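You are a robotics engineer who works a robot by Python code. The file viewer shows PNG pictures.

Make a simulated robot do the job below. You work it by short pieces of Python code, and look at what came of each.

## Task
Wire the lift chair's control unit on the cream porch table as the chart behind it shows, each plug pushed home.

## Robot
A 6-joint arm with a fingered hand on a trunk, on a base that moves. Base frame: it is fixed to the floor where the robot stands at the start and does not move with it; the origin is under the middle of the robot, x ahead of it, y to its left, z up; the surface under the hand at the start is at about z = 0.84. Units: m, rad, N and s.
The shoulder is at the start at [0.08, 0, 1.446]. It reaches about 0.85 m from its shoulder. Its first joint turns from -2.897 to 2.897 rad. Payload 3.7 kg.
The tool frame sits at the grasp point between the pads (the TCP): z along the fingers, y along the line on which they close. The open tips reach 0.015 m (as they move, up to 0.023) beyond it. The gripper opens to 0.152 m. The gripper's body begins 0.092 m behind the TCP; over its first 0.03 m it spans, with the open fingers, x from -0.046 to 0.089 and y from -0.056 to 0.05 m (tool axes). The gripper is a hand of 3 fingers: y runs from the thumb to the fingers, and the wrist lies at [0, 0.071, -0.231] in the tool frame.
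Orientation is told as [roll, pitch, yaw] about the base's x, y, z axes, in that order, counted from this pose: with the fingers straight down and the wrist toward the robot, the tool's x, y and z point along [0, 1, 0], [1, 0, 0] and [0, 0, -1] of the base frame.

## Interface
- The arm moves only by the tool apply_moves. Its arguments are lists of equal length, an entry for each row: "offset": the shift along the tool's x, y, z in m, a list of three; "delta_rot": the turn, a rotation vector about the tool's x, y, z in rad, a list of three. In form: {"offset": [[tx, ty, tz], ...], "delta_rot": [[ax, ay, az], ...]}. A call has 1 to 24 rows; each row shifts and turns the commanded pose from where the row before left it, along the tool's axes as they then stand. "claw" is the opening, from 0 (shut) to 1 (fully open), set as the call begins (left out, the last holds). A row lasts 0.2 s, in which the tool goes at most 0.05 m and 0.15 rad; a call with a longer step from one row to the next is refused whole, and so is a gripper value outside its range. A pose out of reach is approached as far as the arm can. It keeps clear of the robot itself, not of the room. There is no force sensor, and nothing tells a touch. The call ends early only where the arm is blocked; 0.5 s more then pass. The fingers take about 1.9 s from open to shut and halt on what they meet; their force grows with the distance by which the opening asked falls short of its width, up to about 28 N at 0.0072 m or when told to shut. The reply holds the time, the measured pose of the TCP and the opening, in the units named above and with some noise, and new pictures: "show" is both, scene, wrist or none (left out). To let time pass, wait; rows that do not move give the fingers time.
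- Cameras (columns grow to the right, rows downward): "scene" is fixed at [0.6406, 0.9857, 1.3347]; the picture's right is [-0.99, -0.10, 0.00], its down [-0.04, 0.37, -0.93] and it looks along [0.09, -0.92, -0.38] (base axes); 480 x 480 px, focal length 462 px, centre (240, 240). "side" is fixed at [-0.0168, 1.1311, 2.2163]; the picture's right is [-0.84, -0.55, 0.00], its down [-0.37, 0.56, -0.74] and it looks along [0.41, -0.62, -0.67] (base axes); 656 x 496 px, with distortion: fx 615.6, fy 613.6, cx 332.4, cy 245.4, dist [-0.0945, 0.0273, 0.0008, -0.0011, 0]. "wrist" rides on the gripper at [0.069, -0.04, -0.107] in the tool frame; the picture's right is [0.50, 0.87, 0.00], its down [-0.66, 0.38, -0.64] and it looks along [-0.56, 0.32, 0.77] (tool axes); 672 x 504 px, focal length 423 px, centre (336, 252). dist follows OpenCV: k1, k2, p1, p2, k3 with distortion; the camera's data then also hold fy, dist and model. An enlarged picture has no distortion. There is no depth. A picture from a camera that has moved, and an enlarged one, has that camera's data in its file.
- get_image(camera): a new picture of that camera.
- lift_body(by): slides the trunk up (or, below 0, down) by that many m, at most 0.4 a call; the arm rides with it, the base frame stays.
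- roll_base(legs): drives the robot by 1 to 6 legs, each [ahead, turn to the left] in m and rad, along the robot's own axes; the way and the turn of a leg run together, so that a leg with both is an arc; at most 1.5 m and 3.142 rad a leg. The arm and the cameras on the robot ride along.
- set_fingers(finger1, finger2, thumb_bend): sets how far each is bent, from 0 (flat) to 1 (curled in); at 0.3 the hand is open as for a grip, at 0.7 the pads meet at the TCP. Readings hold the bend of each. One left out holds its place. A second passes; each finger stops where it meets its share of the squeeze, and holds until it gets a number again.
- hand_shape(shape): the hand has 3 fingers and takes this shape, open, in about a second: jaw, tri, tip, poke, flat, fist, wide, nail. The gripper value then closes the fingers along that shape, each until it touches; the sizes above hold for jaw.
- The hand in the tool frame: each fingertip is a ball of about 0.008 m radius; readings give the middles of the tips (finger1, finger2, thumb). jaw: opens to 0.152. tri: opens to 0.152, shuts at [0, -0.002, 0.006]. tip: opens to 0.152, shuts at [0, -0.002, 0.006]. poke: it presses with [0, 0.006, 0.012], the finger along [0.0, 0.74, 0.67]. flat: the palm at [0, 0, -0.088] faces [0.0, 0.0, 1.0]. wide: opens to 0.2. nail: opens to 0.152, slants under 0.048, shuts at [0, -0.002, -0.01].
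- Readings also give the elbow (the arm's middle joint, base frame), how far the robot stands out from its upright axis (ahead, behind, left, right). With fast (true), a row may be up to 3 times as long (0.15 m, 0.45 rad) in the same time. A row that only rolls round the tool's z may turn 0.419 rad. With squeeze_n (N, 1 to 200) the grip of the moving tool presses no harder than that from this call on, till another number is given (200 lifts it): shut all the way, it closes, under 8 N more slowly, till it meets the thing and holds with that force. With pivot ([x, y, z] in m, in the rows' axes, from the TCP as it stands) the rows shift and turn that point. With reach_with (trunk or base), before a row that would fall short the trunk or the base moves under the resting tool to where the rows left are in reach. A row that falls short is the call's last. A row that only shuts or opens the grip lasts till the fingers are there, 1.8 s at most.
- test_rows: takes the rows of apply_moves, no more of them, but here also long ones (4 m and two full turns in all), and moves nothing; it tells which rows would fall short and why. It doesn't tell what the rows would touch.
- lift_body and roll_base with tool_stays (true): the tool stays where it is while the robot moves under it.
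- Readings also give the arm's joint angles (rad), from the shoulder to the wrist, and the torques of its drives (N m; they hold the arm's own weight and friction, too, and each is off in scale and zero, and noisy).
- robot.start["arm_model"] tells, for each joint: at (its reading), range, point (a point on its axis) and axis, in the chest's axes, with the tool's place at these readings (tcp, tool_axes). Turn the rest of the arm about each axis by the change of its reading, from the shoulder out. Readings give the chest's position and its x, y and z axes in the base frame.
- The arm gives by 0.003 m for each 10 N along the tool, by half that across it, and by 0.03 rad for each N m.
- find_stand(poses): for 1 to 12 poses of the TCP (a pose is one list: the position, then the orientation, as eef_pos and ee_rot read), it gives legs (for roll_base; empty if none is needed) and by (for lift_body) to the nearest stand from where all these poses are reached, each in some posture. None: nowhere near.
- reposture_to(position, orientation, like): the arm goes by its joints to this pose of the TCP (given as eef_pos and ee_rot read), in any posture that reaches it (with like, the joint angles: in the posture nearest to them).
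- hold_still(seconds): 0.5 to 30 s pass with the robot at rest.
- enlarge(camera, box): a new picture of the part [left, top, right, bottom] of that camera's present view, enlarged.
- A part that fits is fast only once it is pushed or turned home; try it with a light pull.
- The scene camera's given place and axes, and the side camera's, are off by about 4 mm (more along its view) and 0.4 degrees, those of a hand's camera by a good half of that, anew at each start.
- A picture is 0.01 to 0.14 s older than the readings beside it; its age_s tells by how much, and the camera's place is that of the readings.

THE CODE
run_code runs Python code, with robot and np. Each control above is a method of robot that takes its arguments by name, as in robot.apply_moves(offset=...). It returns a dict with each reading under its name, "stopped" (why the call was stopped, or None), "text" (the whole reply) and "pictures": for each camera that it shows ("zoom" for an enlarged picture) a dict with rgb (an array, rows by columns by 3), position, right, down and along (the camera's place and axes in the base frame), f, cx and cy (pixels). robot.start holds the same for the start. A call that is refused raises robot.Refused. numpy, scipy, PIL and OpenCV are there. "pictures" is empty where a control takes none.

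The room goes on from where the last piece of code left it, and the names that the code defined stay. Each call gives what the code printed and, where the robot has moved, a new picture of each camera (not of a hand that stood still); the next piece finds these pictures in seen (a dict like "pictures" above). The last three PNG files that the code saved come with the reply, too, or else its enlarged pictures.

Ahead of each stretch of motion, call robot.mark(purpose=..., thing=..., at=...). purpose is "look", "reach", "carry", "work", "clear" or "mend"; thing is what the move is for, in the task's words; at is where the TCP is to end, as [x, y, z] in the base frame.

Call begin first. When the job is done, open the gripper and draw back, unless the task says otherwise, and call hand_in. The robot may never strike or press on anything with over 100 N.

Request:
begin()

```text
The code runs in /workdir/runs/start0.
t: 0.0
eef_pos: [0.5373, -0.0388, 0.9235]
ee_rot: [0.002, 0.0, 0.001]
opening: 0.1524
shape: jaw
bend: [0.3, 0.3, 0.3]
fingertips: [[0.0729, 0.0422, 0.0063], [-0.0739, 0.0419, 0.0068], [-0.0006, -0.0836, 0.0063]]
joint angles: [0.072, 0.874, 0.0, 0.438, -0.051, -2.011, -0.077]
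joint torques: [-0.91, 16.16, 1.38, 3.89, -0.15, -0.58, 0.1]
elbow: [0.3646, -0.0222, 1.2536]
trunk travel left (down, up): [-0.806, 0.034]
robot x, y, heading: [0.0016, -0.0006, 0.001]
stands out: [0.66, 0.268, 0.304, 0.304]
chest position: [0.0005, 0.0002, 1.4459]
chest axes: [[1.0, 0.0, 0.0], [0.0, 1.0, 0.0], [0.0, 0.0, 1.0]]
at 0 s; pictures: scene, wrist, side
```

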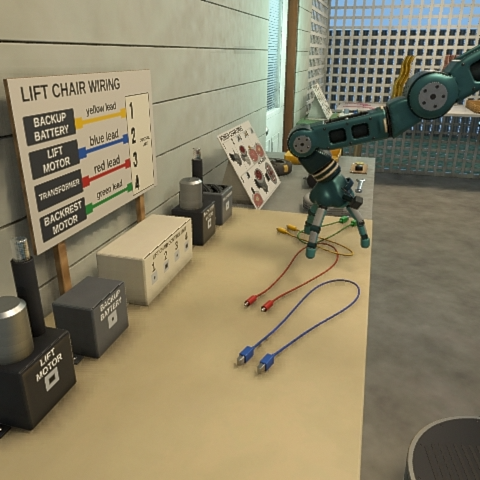

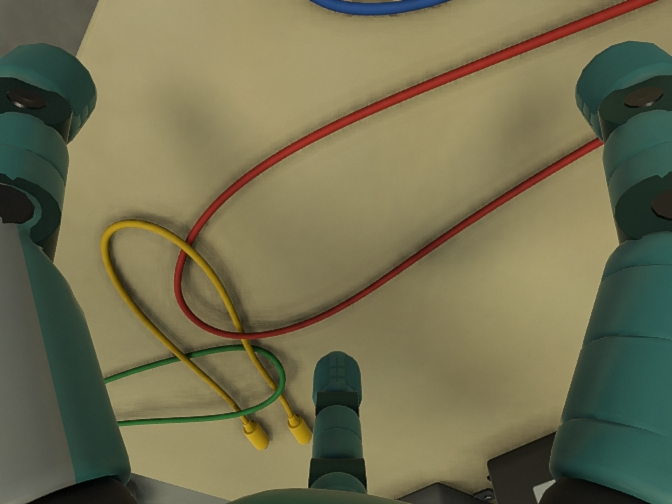

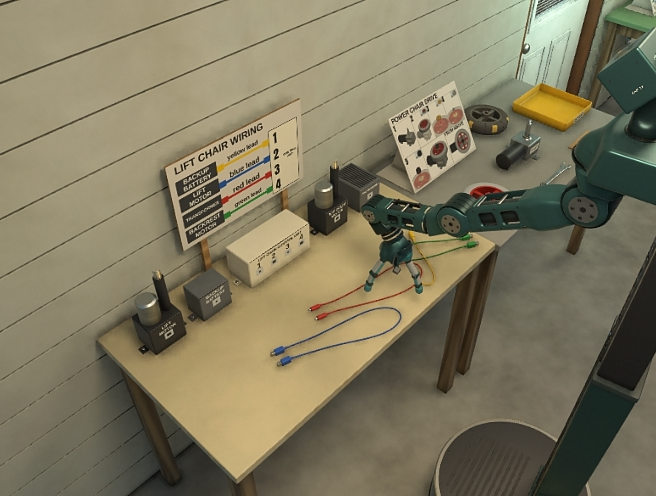

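```python
from PIL import Image
import cv2
print(robot.start.keys())
print(robot.start['arm_model'])
for k,v in robot.start['pictures'].items():
    print(k,{a:b for a,b in v.items() if a!='rgb'})
def sv(p,name):
    Image.fromarray(p['rgb']).save(name)
r=robot.enlarge(camera='scene',box=[0,60,200,260]); p=r['pictures']['zoom']; print({a:b for a,b in p.items() if a!='rgb'}, p['rgb'].shape); sv(p,'a.png')
r=robot.enlarge(camera='scene',box=[100,200,220,320]); sv(r['pictures']['zoom'],'b.png')
r=robot.enlarge(camera='scene',box=[215,280,315,380]); sv(r['pictures']['zoom'],'c.png')
```

```text
dict_keys(['stopped', 'text', 't', 'eef_pos', 'ee_rot', 'opening', 'shape', 'bend', 'fingertips', 'joint angles', 'joint torques', 'elbow', 'trunk travel left (down, up)', 'robot x, y, heading', 'stands out', 'chest position', 'chest axes', 'pictures', 'arm_model'])
{'at': [0.07208, 0.87511, 0.0, 0.4386, -0.05114, -2.0101, -0.07714], 'range': [[-2.86234, 2.86234], [-1.15192, 2.16421], [0.0, 0.0], [0.03491, 2.56563], [-2.86234, 2.86234], [-2.00713, 0.95993], [-3.00197, 3.00197]], 'point': [[0.0799, 0.0, 0.0983], [0.0799, 0.0, 0.0001], [0.1583, -0.0056, -0.0656], [0.3637, -0.0205, -0.1918], [0.4355, -0.0257, -0.247], [0.6072, -0.0381, -0.2922], [0.5622, -0.0381, -0.3458]], 'axis': [[0.0, 0.0, -1.0], [-0.0721, -0.9974, 0.0], [0.0, 0.0, 0.0], [-0.0721, -0.9974, 0.0], [0.9646, -0.0697, -0.2543], [-0.059, -0.997, 0.0495], [-0.6428, 0.0, -0.7661]], 'slides': [False, False, False, False, False, False, False], 'tcp': [0.5365, -0.0381, -0.5228], 'tool_axes': [[0.0, 1.0, 0.0], [1.0, 0.0, 0.0], [0.0, 0.0, -1.0]]}
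scene {'position': array([0.6406, 0.9857, 1.3347]), 'right': array([-0.9947, -0.1024,  0.    ]), 'down': array([-0.0384,  0.3735, -0.9268]), 'along': array([ 0.0949, -0.922 , -0.3755]), 'f': 462.5, 'cx': 240.0, 'cy': 240.0, 'age_s': 0.1}
wrist {'position': array([0.4969, 0.0304, 1.0295]), 'right': array([ 0.8671,  0.4982, -0.0012]), 'down': array([ 0.3819, -0.6631,  0.6438]), 'along': array([ 0.3199, -0.5587, -0.7653]), 'f': 423.2, 'cx': 336.0, 'cy': 252.0, 'age_s': 0.027}
side {'position': array([-0.0168,  1.1311,  2.2163]), 'right': array([-0.8351, -0.5501,  0.    ]), 'down': array([-0.3711,  0.5634, -0.7382]), 'along': array([ 0.4061, -0.6165, -0.6746]), 'f': 615.6, 'cx': 332.4, 'cy': 245.4, 'fy': 613.6, 'dist': array([-0.0945,  0.0273,  0.0008, -0.0011,  0.    ]), 'model': 'radial', 'age_s': 0.066}
{'position': array([0.6406, 0.9857, 1.3347]), 'right': array([-0.9947, -0.1024,  0.    ]), 'down': array([-0.0384,  0.3735, -0.9268]), 'along': array([ 0.0949, -0.922 , -0.3755]), 'f': 1109.9, 'cx': 576.0, 'cy': 432.0, 'age_s': 0.1} (480, 480, 3)
at 0 s; pictures: a.png, b.png, c.png
```

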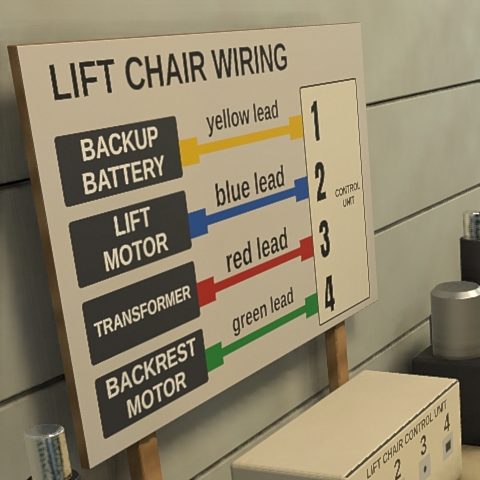

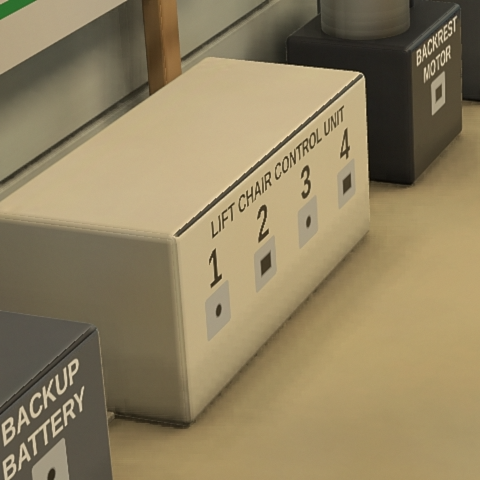

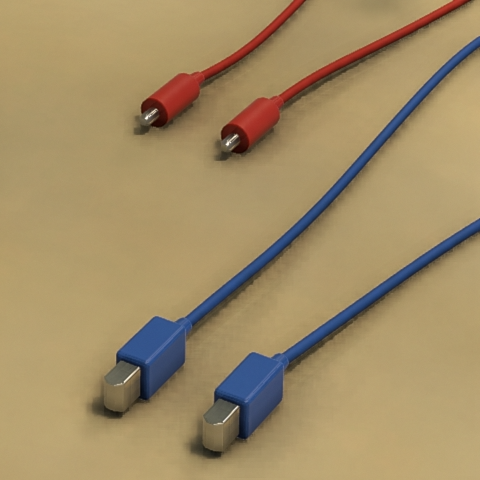

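```python
def zoom(cam,box,name=None):
    r=robot.enlarge(camera=cam,box=list(box)); p=r['pictures']['zoom']
    if name: sv(p,name)
    return p
Z={}
Z['s1']=zoom('side',[120,255,250,365],'a.png')
Z['s2']=zoom('side',[220,190,330,300],'b.png')
Z['s3']=zoom('side',[295,150,405,260],'c.png')
for k in Z: print({a:b for a,b in Z[k].items() if a!='rgb'}, Z[k]['rgb'].shape)
```

```text
{'position': array([-0.0168,  1.1311,  2.2163]), 'right': array([-0.8351, -0.5501,  0.    ]), 'down': array([-0.3711,  0.5634, -0.7382]), 'along': array([ 0.4061, -0.6165, -0.6746]), 'f': 2760.6, 'cx': 995.3, 'cy': -43.4, 'age_s': 0.066} (502, 656, 3)
{'position': array([-0.0168,  1.1311,  2.2163]), 'right': array([-0.8351, -0.5501,  0.    ]), 'down': array([-0.3711,  0.5634, -0.7382]), 'along': array([ 0.4061, -0.6165, -0.6746]), 'f': 2788.2, 'cx': 588.8, 'cy': 252.7, 'age_s': 0.066} (502, 656, 3)
{'position': array([-0.0168,  1.1311,  2.2163]), 'right': array([-0.8351, -0.5501,  0.    ]), 'down': array([-0.3711,  0.5634, -0.7382]), 'along': array([ 0.4061, -0.6165, -0.6746]), 'f': 2786.2, 'cx': 247.8, 'cy': 435.0, 'age_s': 0.066} (502, 656, 3)
at 0 s; pictures: a.png, b.png, c.png
```

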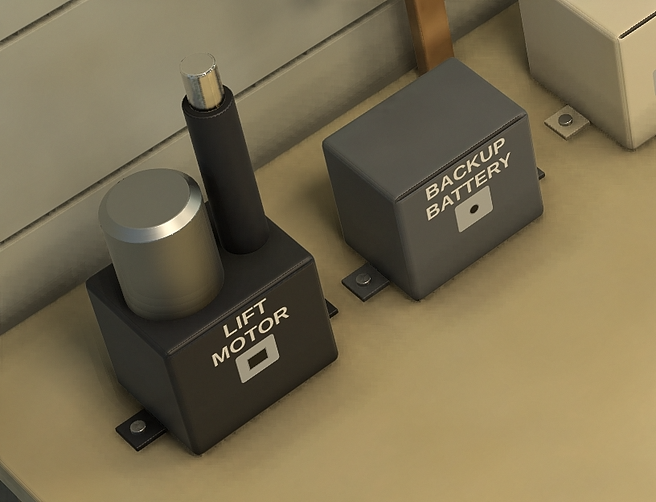

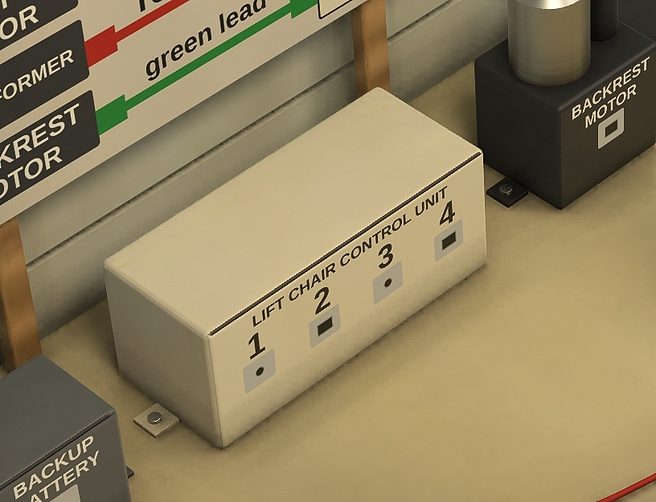

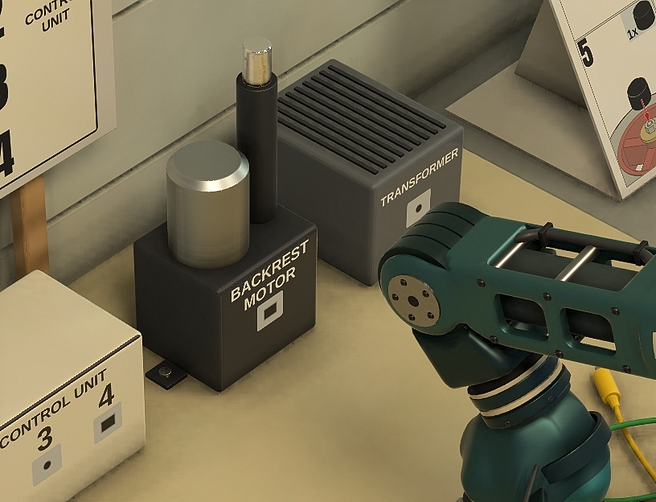

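```python
Z['s4']=zoom('side',[255,280,365,380],'a.png')
Z['s5']=zoom('side',[380,200,500,300],'b.png')
Z['c5']=zoom('scene',[265,180,375,290],'c.png')
```

```text
at 0 s; pictures: a.png, b.png, c.png
```

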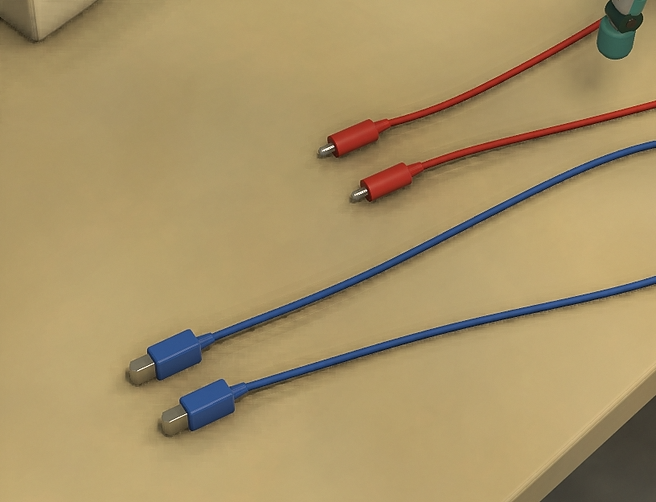

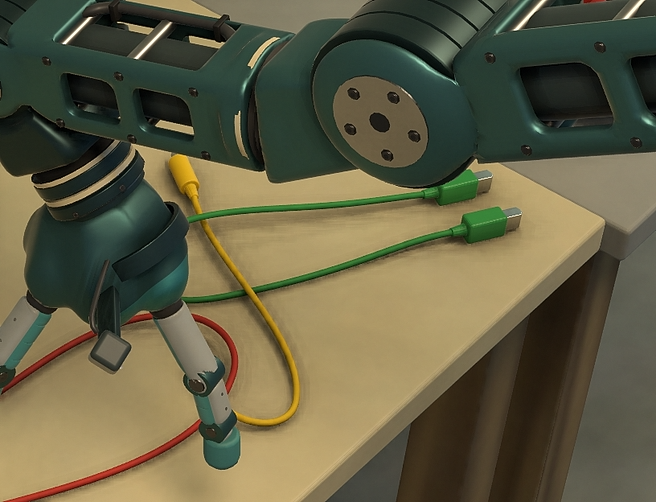

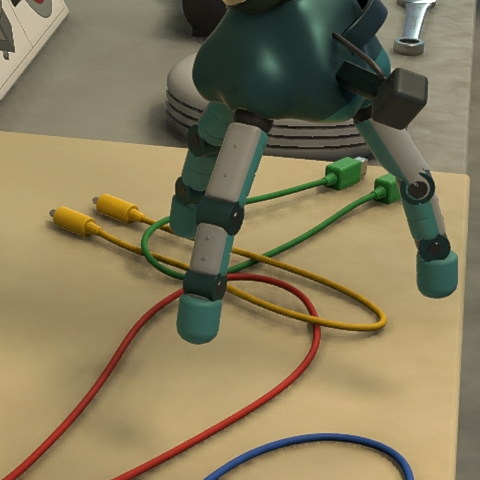

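```python
from scipy.spatial.transform import Rotation as Rot
def ray(p,u,v):
    x=(u-p['cx'])/p['f']; y=(v-p['cy'])/p.get('fy',p['f'])
    if 'dist' in p:
        K=np.array([[p['f'],0,p['cx']],[0,p['fy'],p['cy']],[0,0,1]])
        x,y=cv2.undistortPoints(np.array([[[u,v]]],float),K,np.array(p['dist']))[0,0]
    d=np.array(p['along'])+x*np.array(p['right'])+y*np.array(p['down'])
    return np.array(p['position']),d/np.linalg.norm(d)
def onz(p,u,v,z):
    o,d=ray(p,u,v); return o+d*(z-o[2])/d[2]
def tri(*obs):
    A=np.zeros((3,3));b=np.zeros(3);R=[]
    for p,u,v in obs:
        o,d=ray(p,u,v);M=np.eye(3)-np.outer(d,d);A+=M;b+=M@o;R.append((o,M))
    X=np.linalg.solve(A,b)
    return X,[float(np.linalg.norm(M@(X-o))) for o,M in R]
def proj(p,X):
    d=np.array(X)-np.array(p['position'])
    c=np.array([d@p['right'],d@p['down'],d@p['along']])
    if 'dist' in p:
        K=np.array([[p['f'],0,p['cx']],[0,p['fy'],p['cy']],[0,0,1]])
        return cv2.projectPoints(c.reshape(1,3),np.zeros(3),np.zeros(3),K,np.array(p['dist']))[0][0,0]
    return np.array([p['cx']+p['f']*c[0]/c[2],p['cy']+p['f']*c[1]/c[2]])
np.set_printoptions(precision=4,suppress=True)
Z['w1']=zoom('wrist',[80,200,360,470],'a.png')
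Z['sb']=zoom('side',[262,335,302,375],'b.png')
Z['cb']=zoom('scene',[225,335,285,385],'c.png')
```

```text
at 0 s; pictures: a.png, b.png, c.png
```

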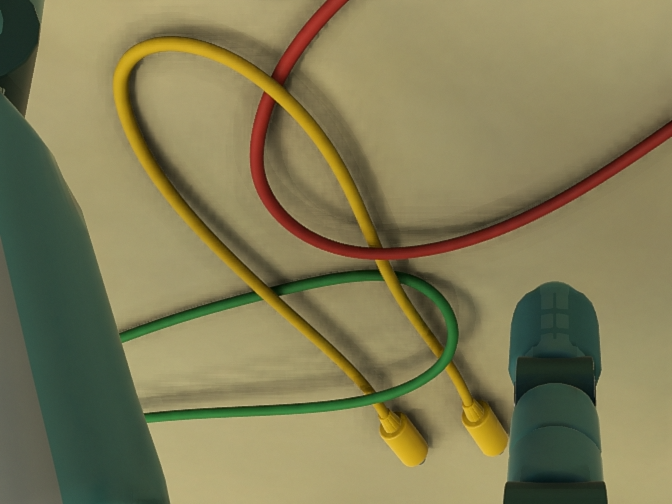

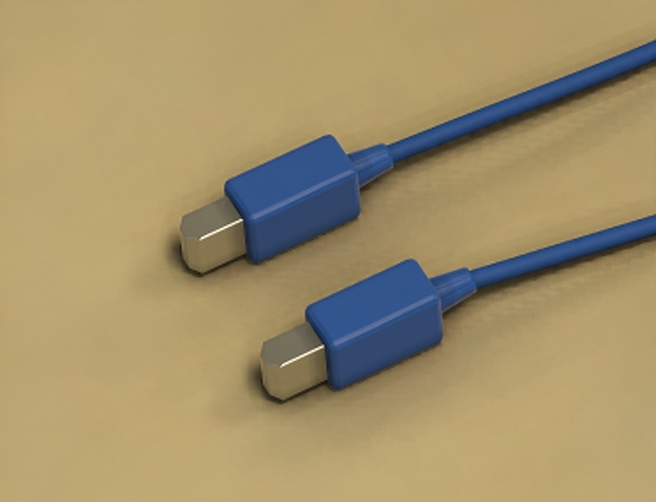

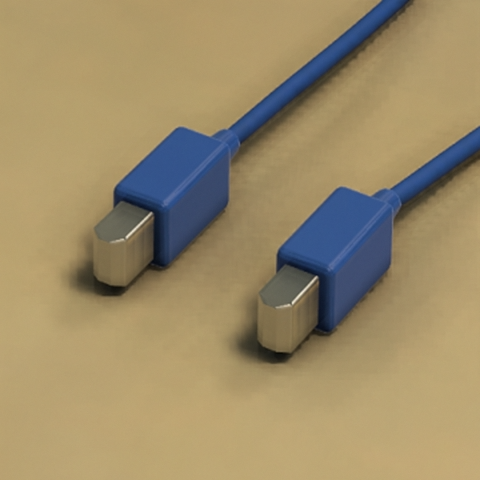

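```python
Z['cu_s']=zoom('side',[250,235,310,285],'a.png')
Z['cu_c']=zoom('scene',[140,228,200,288],'b.png')
Z['lm_c']=zoom('scene',[20,335,90,405],'c.png')
```

```text
at 0 s; pictures: a.png, b.png, c.png
```

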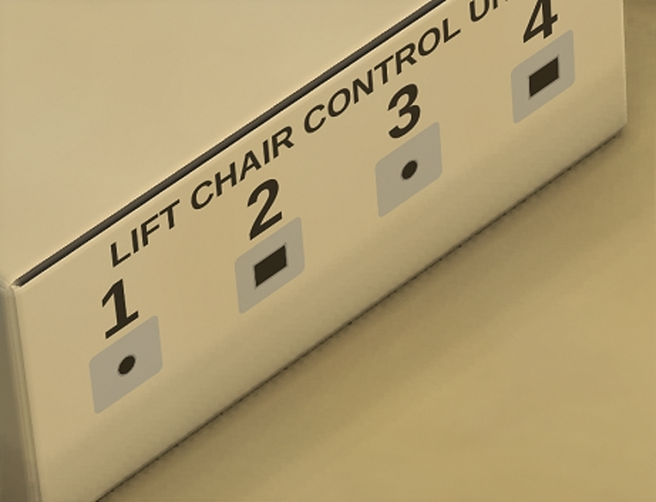

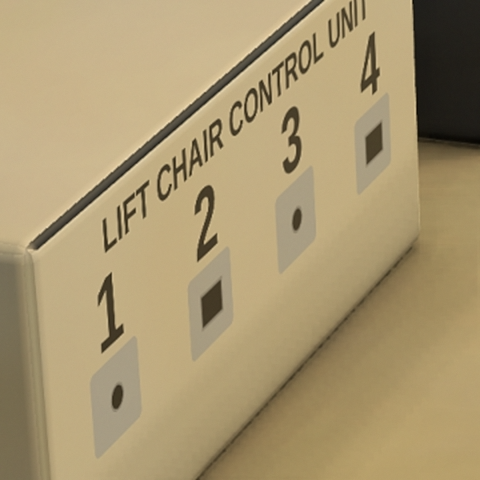

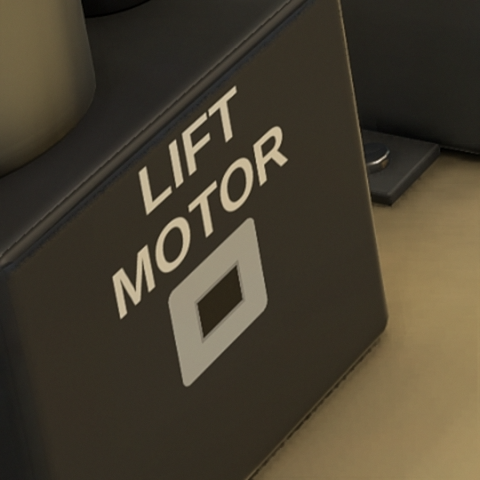

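```python
Z['lm_s']=zoom('side',[145,310,195,360],'a.png')
Z['bb_s']=zoom('side',[188,272,243,322],'b.png')
Z['bb_c']=zoom('scene',[75,280,145,360],'c.png')
```

```text
at 0 s; pictures: a.png, b.png, c.png
```

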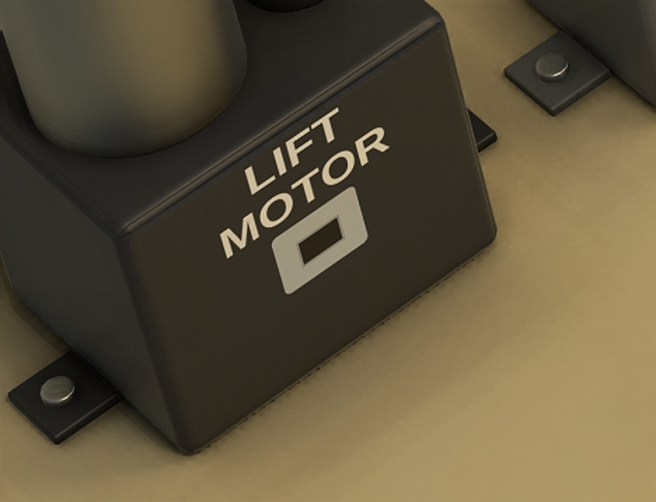

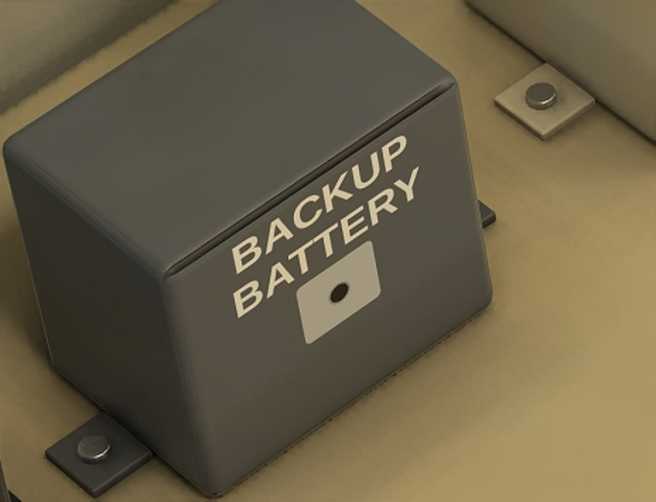

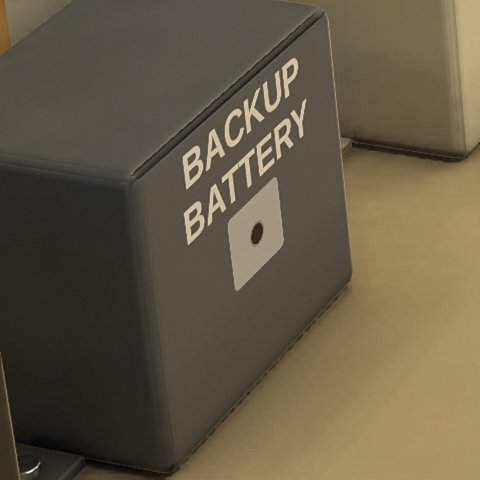

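```python
Z['bm_s']=zoom('side',[310,190,365,240],'a.png')
Z['tr_s']=zoom('side',[340,168,395,218],'b.png')
Z['bm_c']=zoom('scene',[180,185,245,250],'c.png')
```

```text
at 0 s; pictures: a.png, b.png, c.png
```

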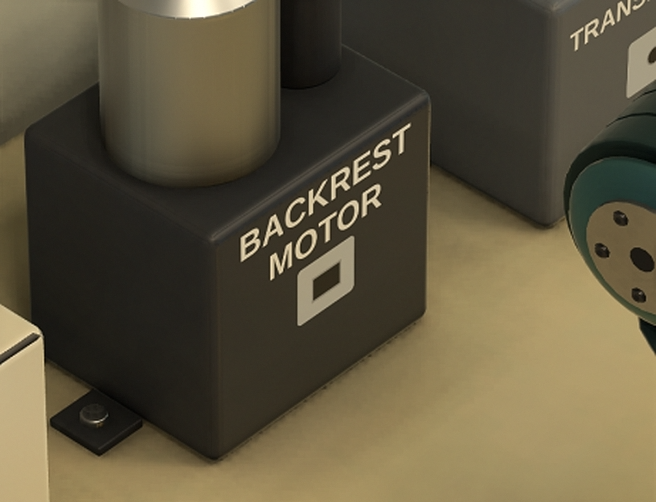

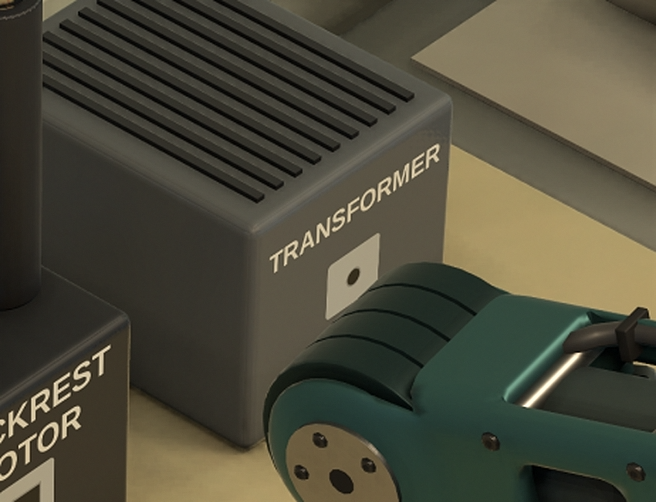

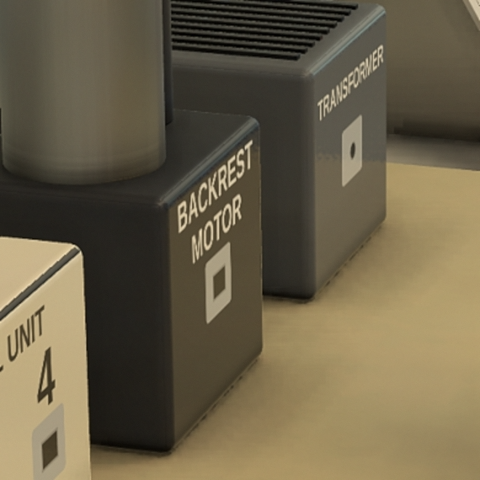

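```python
OBS={
 's1':[(Z['cu_s'],126.5,364.5),(Z['cu_c'],117.5,397)],
 's2':[(Z['cu_s'],270,265.5),(Z['cu_c'],211.5,304)],
 's3':[(Z['cu_s'],409,170),(Z['cu_c'],297,219)],
 's4':[(Z['cu_s'],544,77),(Z['cu_c'],374.3,143.5)],
 'lm':[(Z['lm_s'],320.5,240.5),(Z['lm_c'],220,301.5)],
 'bb':[(Z['bb_s'],339.5,292.5),(Z['bb_c'],257.3,233.5)],
 'bm':[(Z['bm_s'],326.3,281.3),(Z['bm_c'],219.3,283)],
 'tr':[(Z['tr_s'],353,276.5),(Z['bm_c'],353,150)],
 'lm_bR':[(Z['lm_s'],495,240),(Z['lm_c'],386,328)],
 'bb_bR':[(Z['bb_s'],491,305),(Z['bb_c'],351,283)],
 'bb_bL':[(Z['bb_s'],214,497),(Z['bb_c'],172,472)],
 'bb_tL':[(Z['bb_s'],168,274),(Z['bb_c'],132,180)],
 'bb_tR':[(Z['bb_s'],455,82),(Z['bb_c'],324,11)],
 'bm_bL':[(Z['bm_s'],216,459),(Z['bm_c'],170,451)],
 'bm_bR':[(Z['bm_s'],425,315),(Z['bm_c'],262,352)],
 'bm_tL':[(Z['bm_s'],214,240),(Z['bm_c'],166,204)],
 'bm_tR':[(Z['bm_s'],428,94),(Z['bm_c'],257,120)],
 'tr_bL':[(Z['tr_s'],248,449),(Z['bm_c'],309,300)],
 'tr_tL':[(Z['tr_s'],252,229),(Z['bm_c'],309,69)],
 'tr_tR':[(Z['tr_s'],450,97),(Z['bm_c'],383,8)],
 'cu_tL':[(Z['cu_s'],16,286),(Z['cu_c'],31,250)],
 'cu_bR':[(Z['cu_s'],625,130),(Z['cu_c'],418,240)],
 'b1_tfl':[(Z['sb'],226,184),(Z['cb'],115,190)],
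 'b1_tfr':[(Z['sb'],249,219),(Z['cb'],163,205)],
 'b1_tbl':[(Z['sb'],331,136),(Z['cb'],180,128)],
 'b1_tbr':[(Z['sb'],356,170),(Z['cb'],227,143)],
 'b1_bfr':[(Z['sb'],254,265),(Z['cb'],163,266)],
 'b2_tfl':[(Z['sb'],306,311),(Z['cb'],278,251)],
 'b2_tfr':[(Z['sb'],331,345),(Z['cb'],329,268)],
 'b2_tbl':[(Z['sb'],413,260),(Z['cb'],342,187)],
 'b2_tbr':[(Z['sb'],438,295),(Z['cb'],391,203)],
 'b2_bfr':[(Z['sb'],336,390),(Z['cb'],328,332)],
}
P={}
for k,o in OBS.items():
    X,e=tri(*o);P[k]=X;print(k,X,np.round(e,4))
```

```text
s1 [0.9033 0.1417 0.8958] [0.0045 0.0045]
s2 [0.8933 0.0827 0.8955] [0.0044 0.0044]
s3 [0.8828 0.0242 0.8958] [0.0044 0.0044]
s4 [ 0.8728 -0.0352  0.8953] [0.0042 0.0042]
lm [0.9596 0.4762 0.8978] [0.0054 0.0054]
bb [0.9317 0.3088 0.8965] [0.0049 0.0049]
bm [ 0.8441 -0.2018  0.8949] [0.0038 0.0038]
tr [ 0.8151 -0.3678  0.8954] [0.0035 0.0035]
lm_bR [0.9542 0.4231 0.848 ] [0.0054 0.0054]
bb_bR [0.926  0.2559 0.846 ] [0.0048 0.0048]
bb_bL [0.9429 0.3601 0.8487] [0.0051 0.0051]
bb_tL [0.9426 0.3601 0.9444] [0.005 0.005]
bb_tR [0.9246 0.2574 0.944 ] [0.0048 0.0048]
bm_bL [ 0.8553 -0.1514  0.8472] [0.0038 0.0038]
bm_bR [ 0.8366 -0.2533  0.8476] [0.004 0.004]
bm_tL [ 0.8539 -0.1498  0.9437] [0.0032 0.0032]
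bm_tR [ 0.8372 -0.2537  0.9432] [0.0033 0.0033]
tr_bL [ 0.8272 -0.3194  0.8454] [0.004 0.004]
tr_tL [ 0.8254 -0.3139  0.9461] [0.0034 0.0034]
tr_tR [ 0.8088 -0.4205  0.9427] [0.0029 0.0029]
cu_tL [0.9109 0.1774 0.9539] [0.0046 0.0046]
cu_bR [ 0.8684 -0.072   0.8465] [0.0045 0.0045]
b1_tfl [0.7058 0.3329 0.8563] [0.0045 0.0045]
b1_tfr [0.6951 0.3384 0.8572] [0.0044 0.0044]
b1_tbl [0.694  0.3095 0.8567] [0.0044 0.0044]
b1_tbr [0.6834 0.3142 0.8569] [0.0043 0.0043]
b1_bfr [0.6948 0.3386 0.8415] [0.0047 0.0047]
b2_tfl [0.6699 0.3508 0.8564] [0.0046 0.0046]
b2_tfr [0.6593 0.3554 0.8567] [0.0043 0.0043]
b2_tbl [0.658  0.327  0.8565] [0.0042 0.0042]
b2_tbr [0.6475 0.3319 0.8568] [0.0041 0.0041]
b2_bfr [0.6592 0.3552 0.8403] [0.0043 0.0043]
at 0 s; pictures: none, as the robot has not moved
```

```python
Z['g_s']=zoom('side',[452,225,492,255],'a.png')
Z['g_c']=zoom('scene',[330,205,370,245],'b.png')
Z['r_s']=zoom('side',[300,295,340,325],'c.png')
```

```text
at 0 s; pictures: a.png, b.png, c.png
```

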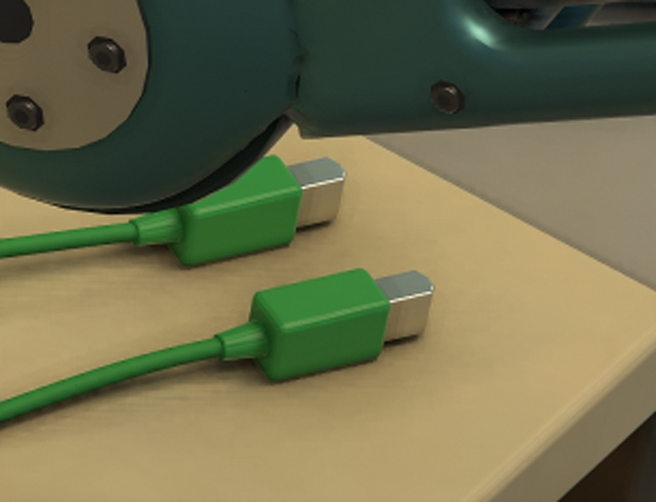

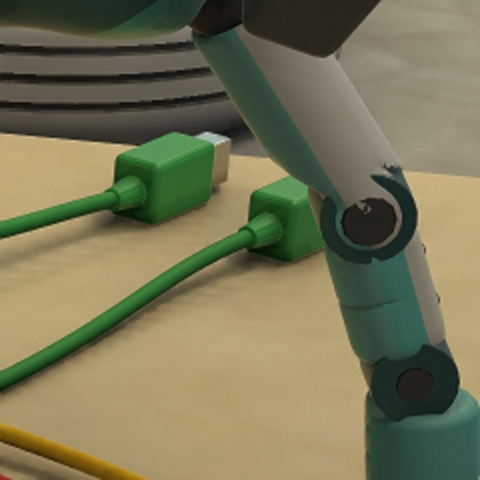

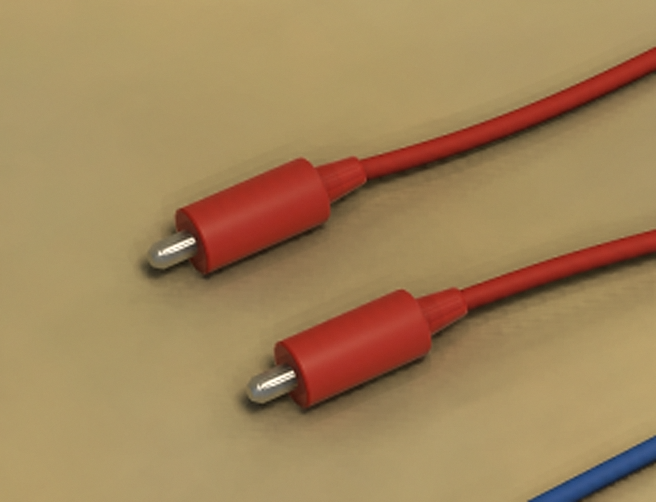

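```python
Z['r_c']=zoom('scene',[238,285,278,325],'a.png')
Z['f_s']=zoom('side',[355,245,435,305],'b.png')
Z['f_c']=zoom('scene',[295,185,375,265],'c.png')
```

```text
at 0 s; pictures: a.png, b.png, c.png
```

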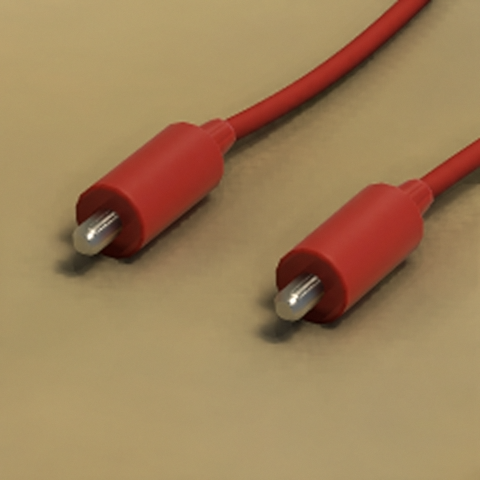

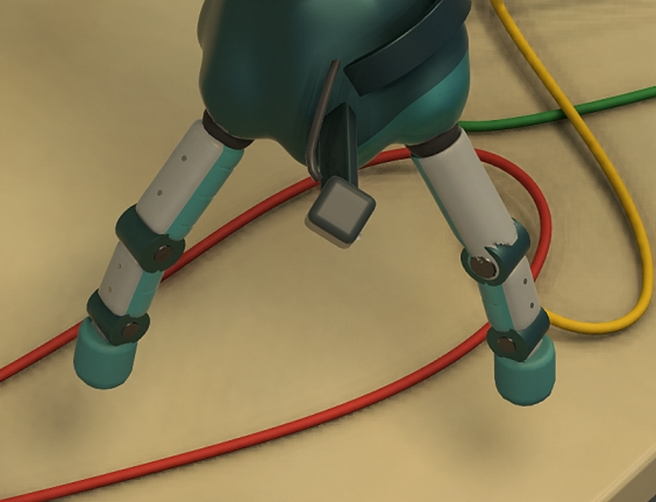

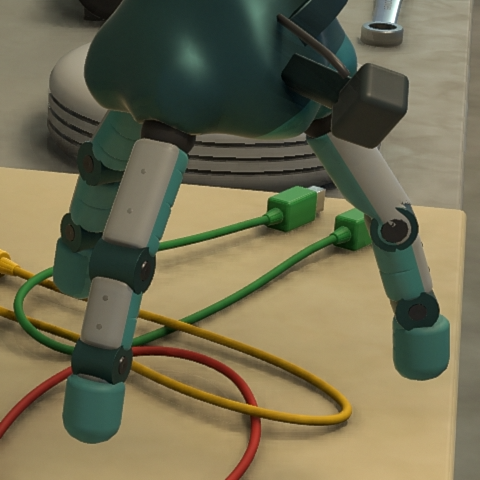

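```python
yaw=-np.arctan(0.1712)
N=np.array([np.cos(yaw),np.sin(yaw),0]); L=np.array([-np.sin(yaw),np.cos(yaw),0]); UP=np.array([0,0,1.])
def onplane(p,u,v,X0,n):
    o,d=ray(p,u,v); return o+d*((X0-o)@n)/(d@n)
def rect(p,C,ax,ay,half=0.02,res=0.0001):
    n=int(2*half/res)
    g=(np.arange(n)-n/2+.5)*res
    X=C[None,None]+g[None,:,None]*ax+g[:,None,None]*ay
    d=X-p['position']
    u=p['cx']+p['f']*(d@p['right'])/(d@p['along']); v=p['cy']+p['f']*(d@p['down'])/(d@p['along'])
    return cv2.remap(p['rgb'],(u-.5).astype('f4'),(v-.5).astype('f4'),cv2.INTER_CUBIC)
rows=[]
for j in (0,1):
    ims=[]
    for k in ('s2','s4','lm','s1'):
        p,u,v=OBS[k][j]
        C=onplane(p,u,v,P[k],N)
        im=rect(p,C,-L,-UP,half=0.016).copy()
        for t in range(10,320,50): im[t,:6]=255; im[:6,t]=255
        ims.append(im)
    rows.append(np.hstack(ims))
Image.fromarray(np.vstack(rows)).save('a.png')
for nm,a,b in [('tip top',(196,241),(110,243)),('tip bot',(200,274),(113,288)),('root tr',(243,219),(153,211)),('root br',(246,250),(153,262)),('root tl',(227,197),(122,202))]:
    print(nm,tri((Z['sb'],*a),(Z['cb'],*b)))
```

```text
tip top (array([0.705 , 0.3459, 0.8516]), [0.005232787007573581, 0.005232787007573667])
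tip bot (array([0.7044, 0.3463, 0.8405]), [0.005175102048824336, 0.005175102048824241])
root tr (array([0.6972, 0.3379, 0.8552]), [0.004420916989585685, 0.004420916989585658])
root br (array([0.6977, 0.3372, 0.8421]), [0.0038474318803737445, 0.003847431880373881])
root tl (array([0.7041, 0.3348, 0.8548]), [0.004397254005056302, 0.0043972540050561506])
at 0 s; pictures: a.png
```

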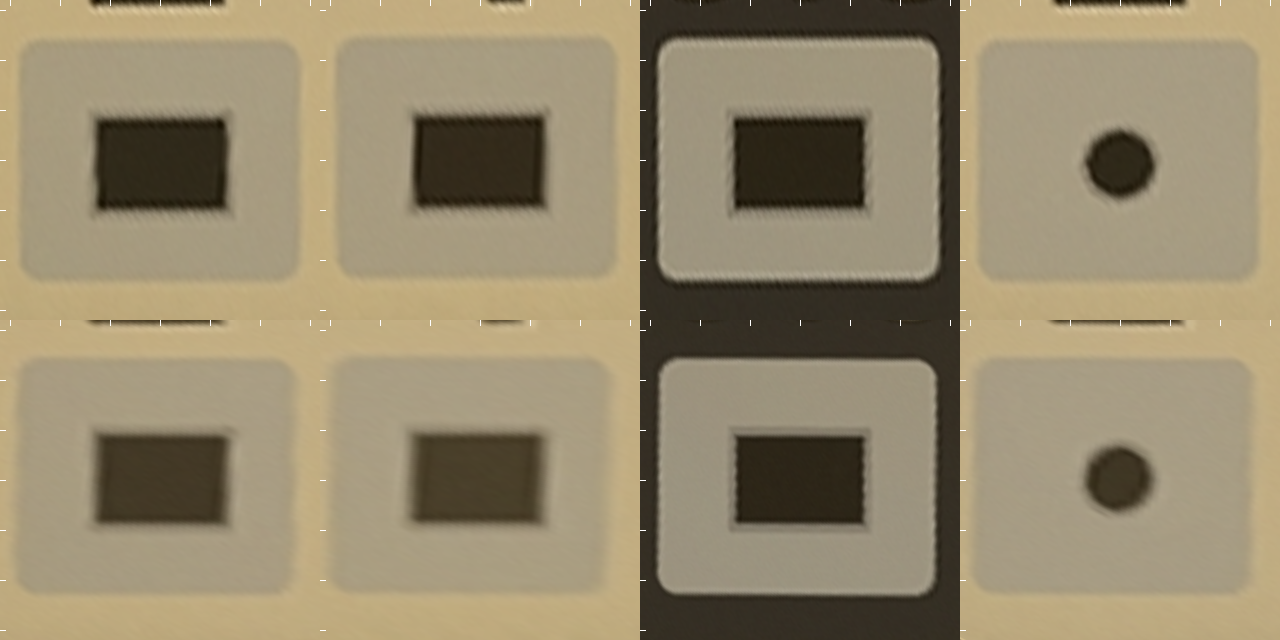

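```python
def projN(p,X):
    d=X-np.array(p['position'])
    w=d@p['along']; x=(d@p['right'])/w; y=(d@p['down'])/w
    if 'dist' in p:
        k1,k2,p1,p2,k3=p['dist']; r2=x*x+y*y; s=1+k1*r2+k2*r2*r2
        x,y=x*s+2*p1*x*y+p2*(r2+2*x*x), y*s+p1*(r2+2*y*y)+2*p2*x*y
    u=p['cx']+p['f']*x; v=p['cy']+p.get('fy',p['f'])*y
    u=np.where(w>0,u,-1e4)
    return u,v
def ortho(p,x0=0.35,x1=1.15,y0=-0.55,y1=0.65,res=0.001,z=0.842,grid=True):
    xs=np.arange(x1,x0,-res); ys=np.arange(y1,y0,-res)
    X=np.stack(np.broadcast_arrays(xs[:,None],ys[None,:],z),-1)
    u,v=projN(p,X)
    im=cv2.remap(p['rgb'],(u-.5).astype('f4'),(v-.5).astype('f4'),cv2.INTER_CUBIC).copy()
    if grid:
        for gx in np.arange(np.ceil(x0*10)/10,x1,0.1):
            r=int((x1-gx)/res); im[r:r+1,::4]=255; cv2.putText(im,'%.1f'%gx,(2,r-2),0,0.45,(255,255,255),1)
        for gy in np.arange(np.ceil(y0*10)/10,y1,0.1):
            c=int((y1-gy)/res); im[::4,c:c+1]=255; cv2.putText(im,'%.1f'%gy,(c+2,12),0,0.45,(255,255,255),1)
    return im
S0=robot.start['pictures']
Z['tab_s']=zoom('side',[240,180,510,390])
Z['tab_c']=zoom('scene',[200,190,390,380])
Image.fromarray(ortho(S0['side'])).save('a.png')
Image.fromarray(ortho(Z['tab_c'])).save('b.png')
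Image.fromarray(ortho(S0['wrist'])).save('c.png')
```

```text
at 0 s; pictures: a.png, b.png, c.png
```

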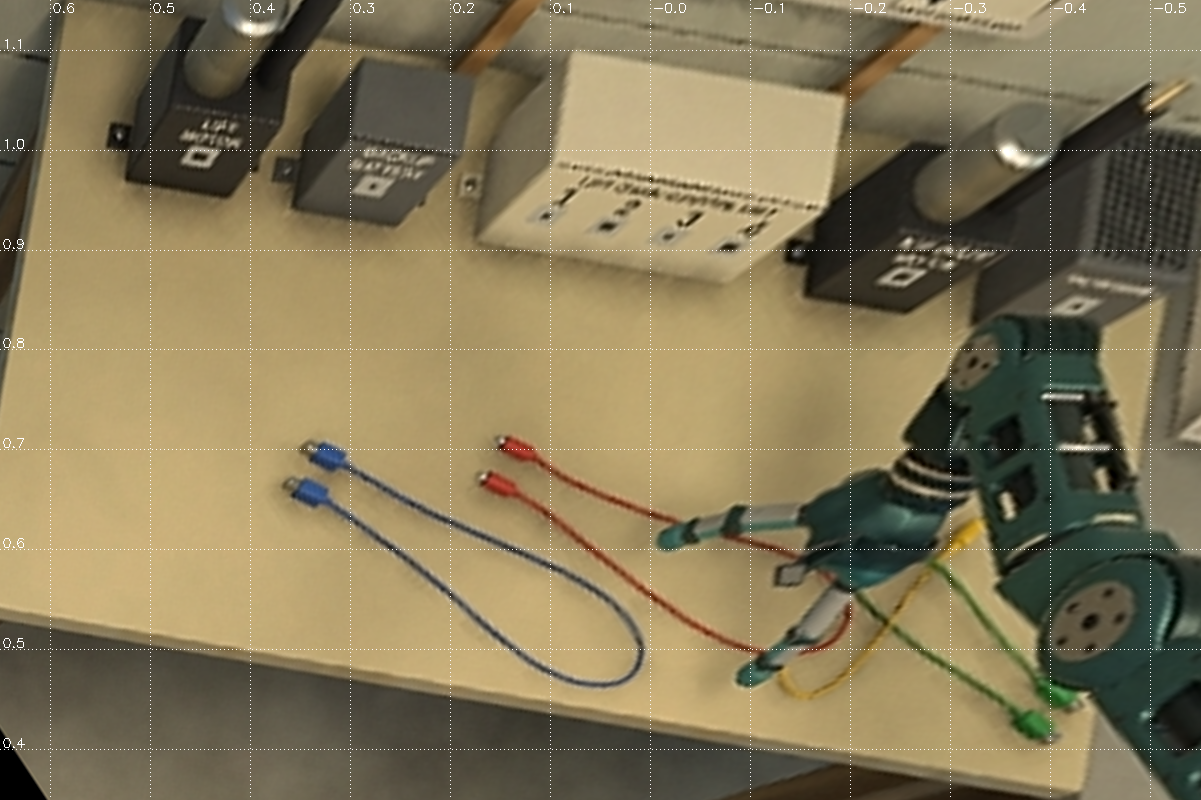

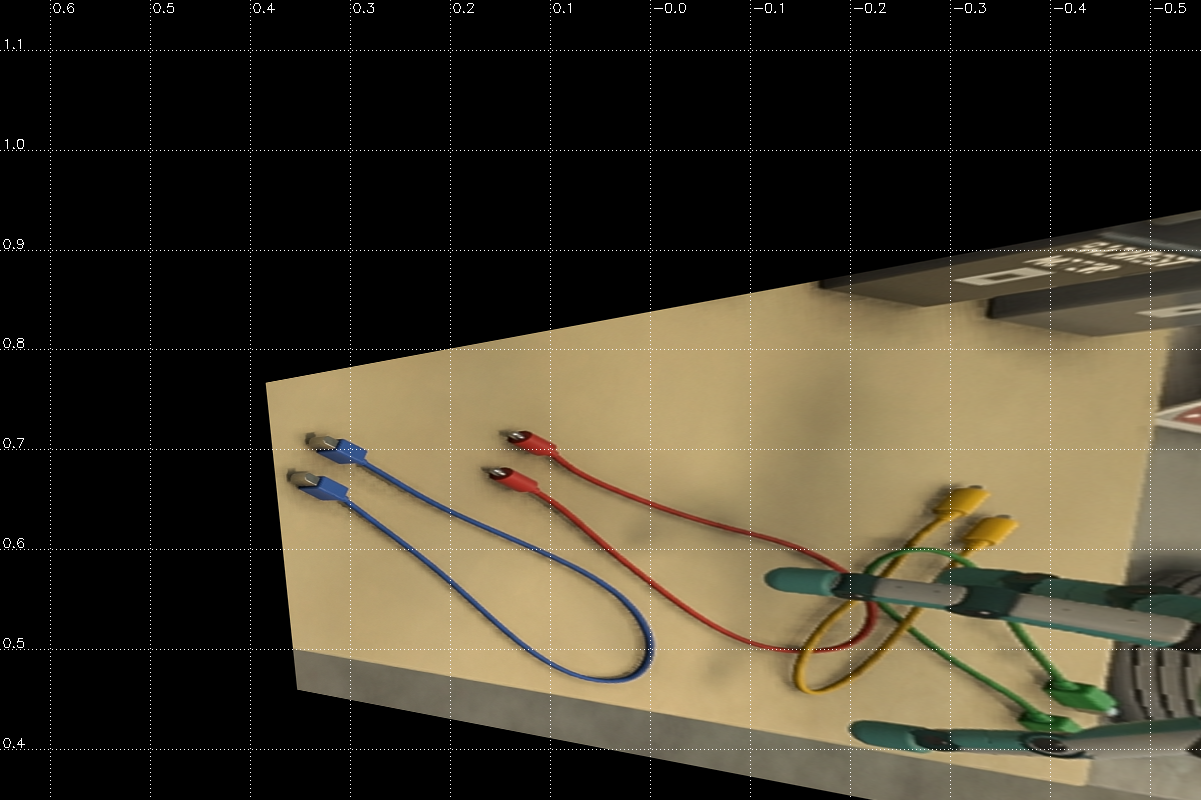

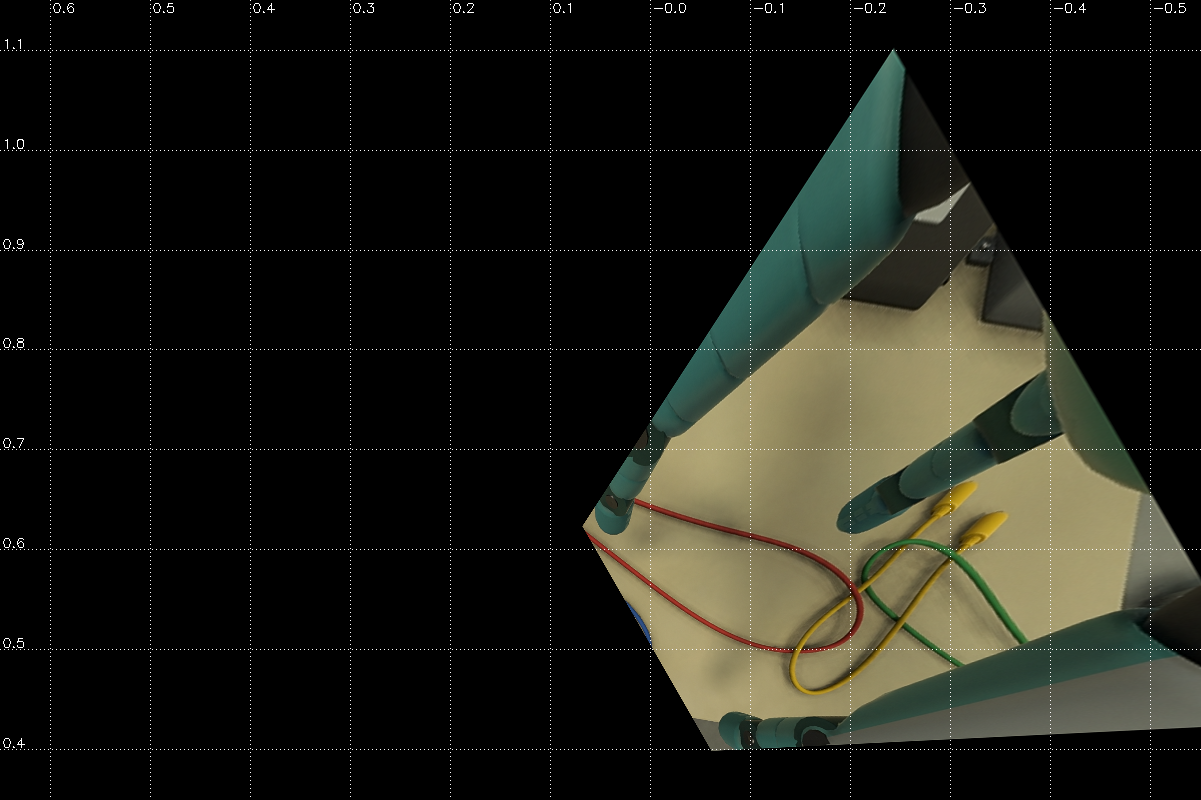

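```python
Z['w2']=zoom('wrist',[165,310,305,430],'a.png')
Z['w3']=zoom('wrist',[130,205,250,295],'b.png')
Z['y_c']=zoom('scene',[272,215,322,255],'c.png')
```

```text
at 0 s; pictures: a.png, b.png, c.png
```

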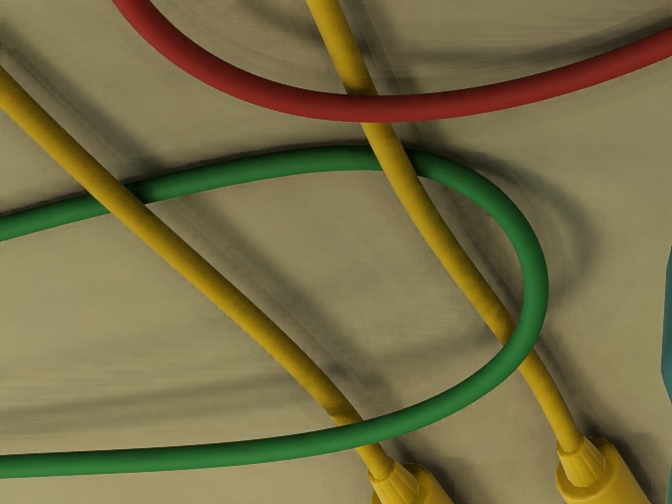

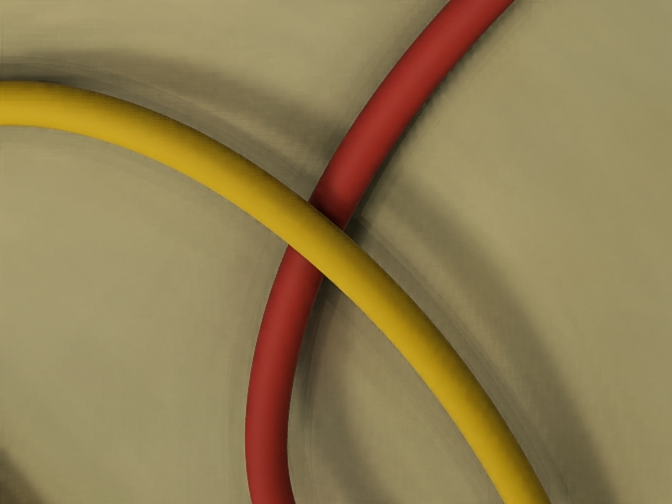

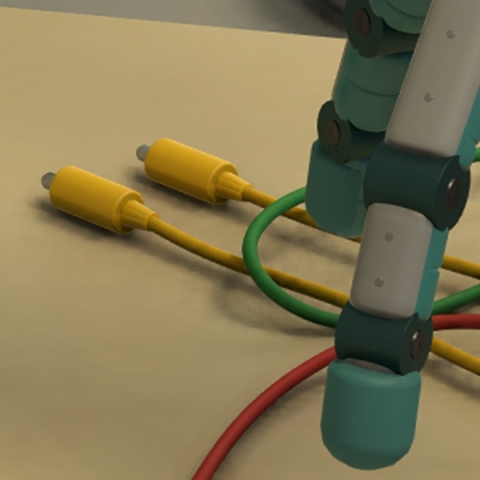

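```python
from scipy.optimize import least_squares
AM=robot.start['arm_model']
q0=np.array(AM['at']); RNG=np.array(AM['range']); PT=np.array(AM['point']); AX=np.array(AM['axis'])
TCP0=np.array(AM['tcp']); RT0=np.array(AM['tool_axes']).T
JI=[0,1,3,4,5,6]
def rv(v): return cv2.Rodrigues(np.array(v,float))[0]
def fkc(q,full=False):
    R=np.eye(3);t=np.zeros(3);pts=[];axs=[]
    for i in JI:
        a=AX[i]/np.linalg.norm(AX[i])
        pts.append(R@PT[i]+t);axs.append(R@a)
        Ri=rv(a*(q[i]-q0[i])); ti=PT[i]-Ri@PT[i]
        t=R@ti+t; R=R@Ri
    if full: return R@TCP0+t,R@RT0,np.array(pts),np.array(axs)
    return R@TCP0+t,R@RT0
def Rz(a): return rv([0,0,a])
def ik(pos,R,stand,qi):
    # stand=(x,y,heading,chest z)
    Rb=Rz(stand[2]); pc=Rb.T@(pos-np.array([stand[0],stand[1],stand[3]])); Rc=Rb.T@R
    q=np.array(qi,float).copy()
    for it in range(60):
        p,Rr,pts,axs=fkc(q,True)
        e=np.r_[pc-p,0.3*Rot.from_matrix(Rc@Rr.T).as_rotvec()]
        if np.linalg.norm(e)<1e-5: break
        J=np.vstack([np.cross(axs,p-pts).T,0.3*axs.T])
        dq=J.T@np.linalg.solve(J@J.T+1e-4*np.eye(6),e)
        dq*=min(1,0.4/np.abs(dq).max())
        q[JI]=np.clip(q[JI]+dq,RNG[JI,0],RNG[JI,1])
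    return q,np.linalg.norm(e)
def margin(q): return np.min(np.minimum(q[JI]-RNG[JI,0],RNG[JI,1]-q[JI]))
def ikall(pos,R,stand,n=14):
    rs=np.random.RandomState(0);out=[]
    for i in range(n):
        qi=q0.copy(); qi[4]=rs.uniform(-2.5,2.5); qi[6]=rs.uniform(-3,3); qi[5]=rs.uniform(-1.5,0.8); qi[3]=1.2
        q,e=ik(pos,R,stand,qi)
        if e<1e-4 and not any(np.abs(q-o).max()<0.05 for o in out): out.append(q)
    return out
def eul2R(e): return Rot.from_euler('xyz',e).as_matrix()@RT0
def R2eul(R): return Rot.from_matrix(R@RT0.T).as_euler('xyz')
FANG={'f1':np.radians(30),'f2':np.radians(150),'th':np.radians(270)}
def gripR(az,rear='f2',phi=0.,roll=0.):
    # az: azimuth of the plug's tip; rear: finger that lies over the cord; phi: lean back
    th=FANG[rear]
    a_t=-np.array([np.cos(th),np.sin(th),0]); up_t=np.array([0,0,-1.]); l_t=np.cross(up_t,a_t)
    a=np.array([np.cos(az),np.sin(az),0]); l=np.cross(UP,a)
    R=np.c_[a,l,UP]@np.c_[a_t,l_t,up_t].T
    return rv(a*roll)@rv(-l*phi)@R
print(fkc(q0), gripR(yaw,'f2',0.4))
stand=(0.33,0.0,yaw,1.446)
for rear,phi in (('f2',0.4),('f1',0.1),('th',0.1)):
  print('----',rear)
  for k in ('lm','bb','s1','s4','bm','tr'):
    R=gripR(yaw,rear,phi); s=ikall(P[k]-0.03*N,R,stand)
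    print(k,[(np.round(q[JI],2).tolist(),round(margin(q),2)) for q in s])
```

```text
(array([ 0.5365, -0.0381, -0.5228]), array([[ 0.,  1.,  0.],
       [ 1.,  0.,  0.],
       [ 0.,  0., -1.]])) [[ 0.7019 -0.6001  0.3838]
 [-0.6274 -0.7759 -0.0657]
 [ 0.3372 -0.1947 -0.9211]]
---- f2
lm []
bb [([-0.84, 0.56, 0.83, -0.16, -0.45, 2.91], np.float64(0.09))]
s1 [([-0.52, 0.17, 1.46, 0.3, -0.71, 2.35], np.float64(0.66)), ([-0.52, 0.17, 1.46, -2.84, 0.71, -0.8], np.float64(0.02))]
s4 [([0.01, 0.03, 1.63, 0.73, -1.01, 1.76], np.float64(0.94))]
bm [([0.51, 0.17, 1.46, 0.92, -1.35, 1.37], np.float64(0.65))]
tr [([0.84, 0.55, 0.85, 0.96, -1.49, 0.99], np.float64(0.52))]
---- f1
lm []
bb []
s1 [([-0.67, 0.6, 0.87, -0.75, -1.53, -1.33], np.float64(0.47))]
s4 [([-0.31, 0.28, 1.4, -0.72, -1.44, -1.75], np.float64(0.57))]
bm [([0.14, 0.23, 1.47, -0.57, -1.19, -2.12], np.float64(0.81))]
tr [([0.53, 0.41, 1.19, -0.35, -0.93, -2.48], np.float64(0.52)), ([0.53, 0.41, 1.19, 2.79, 0.93, 0.66], np.float64(0.03))]
---- th
lm []
bb []
s1 []
s4 []
bm []
tr []
at 0 s; pictures: none, as the robot has not moved
```

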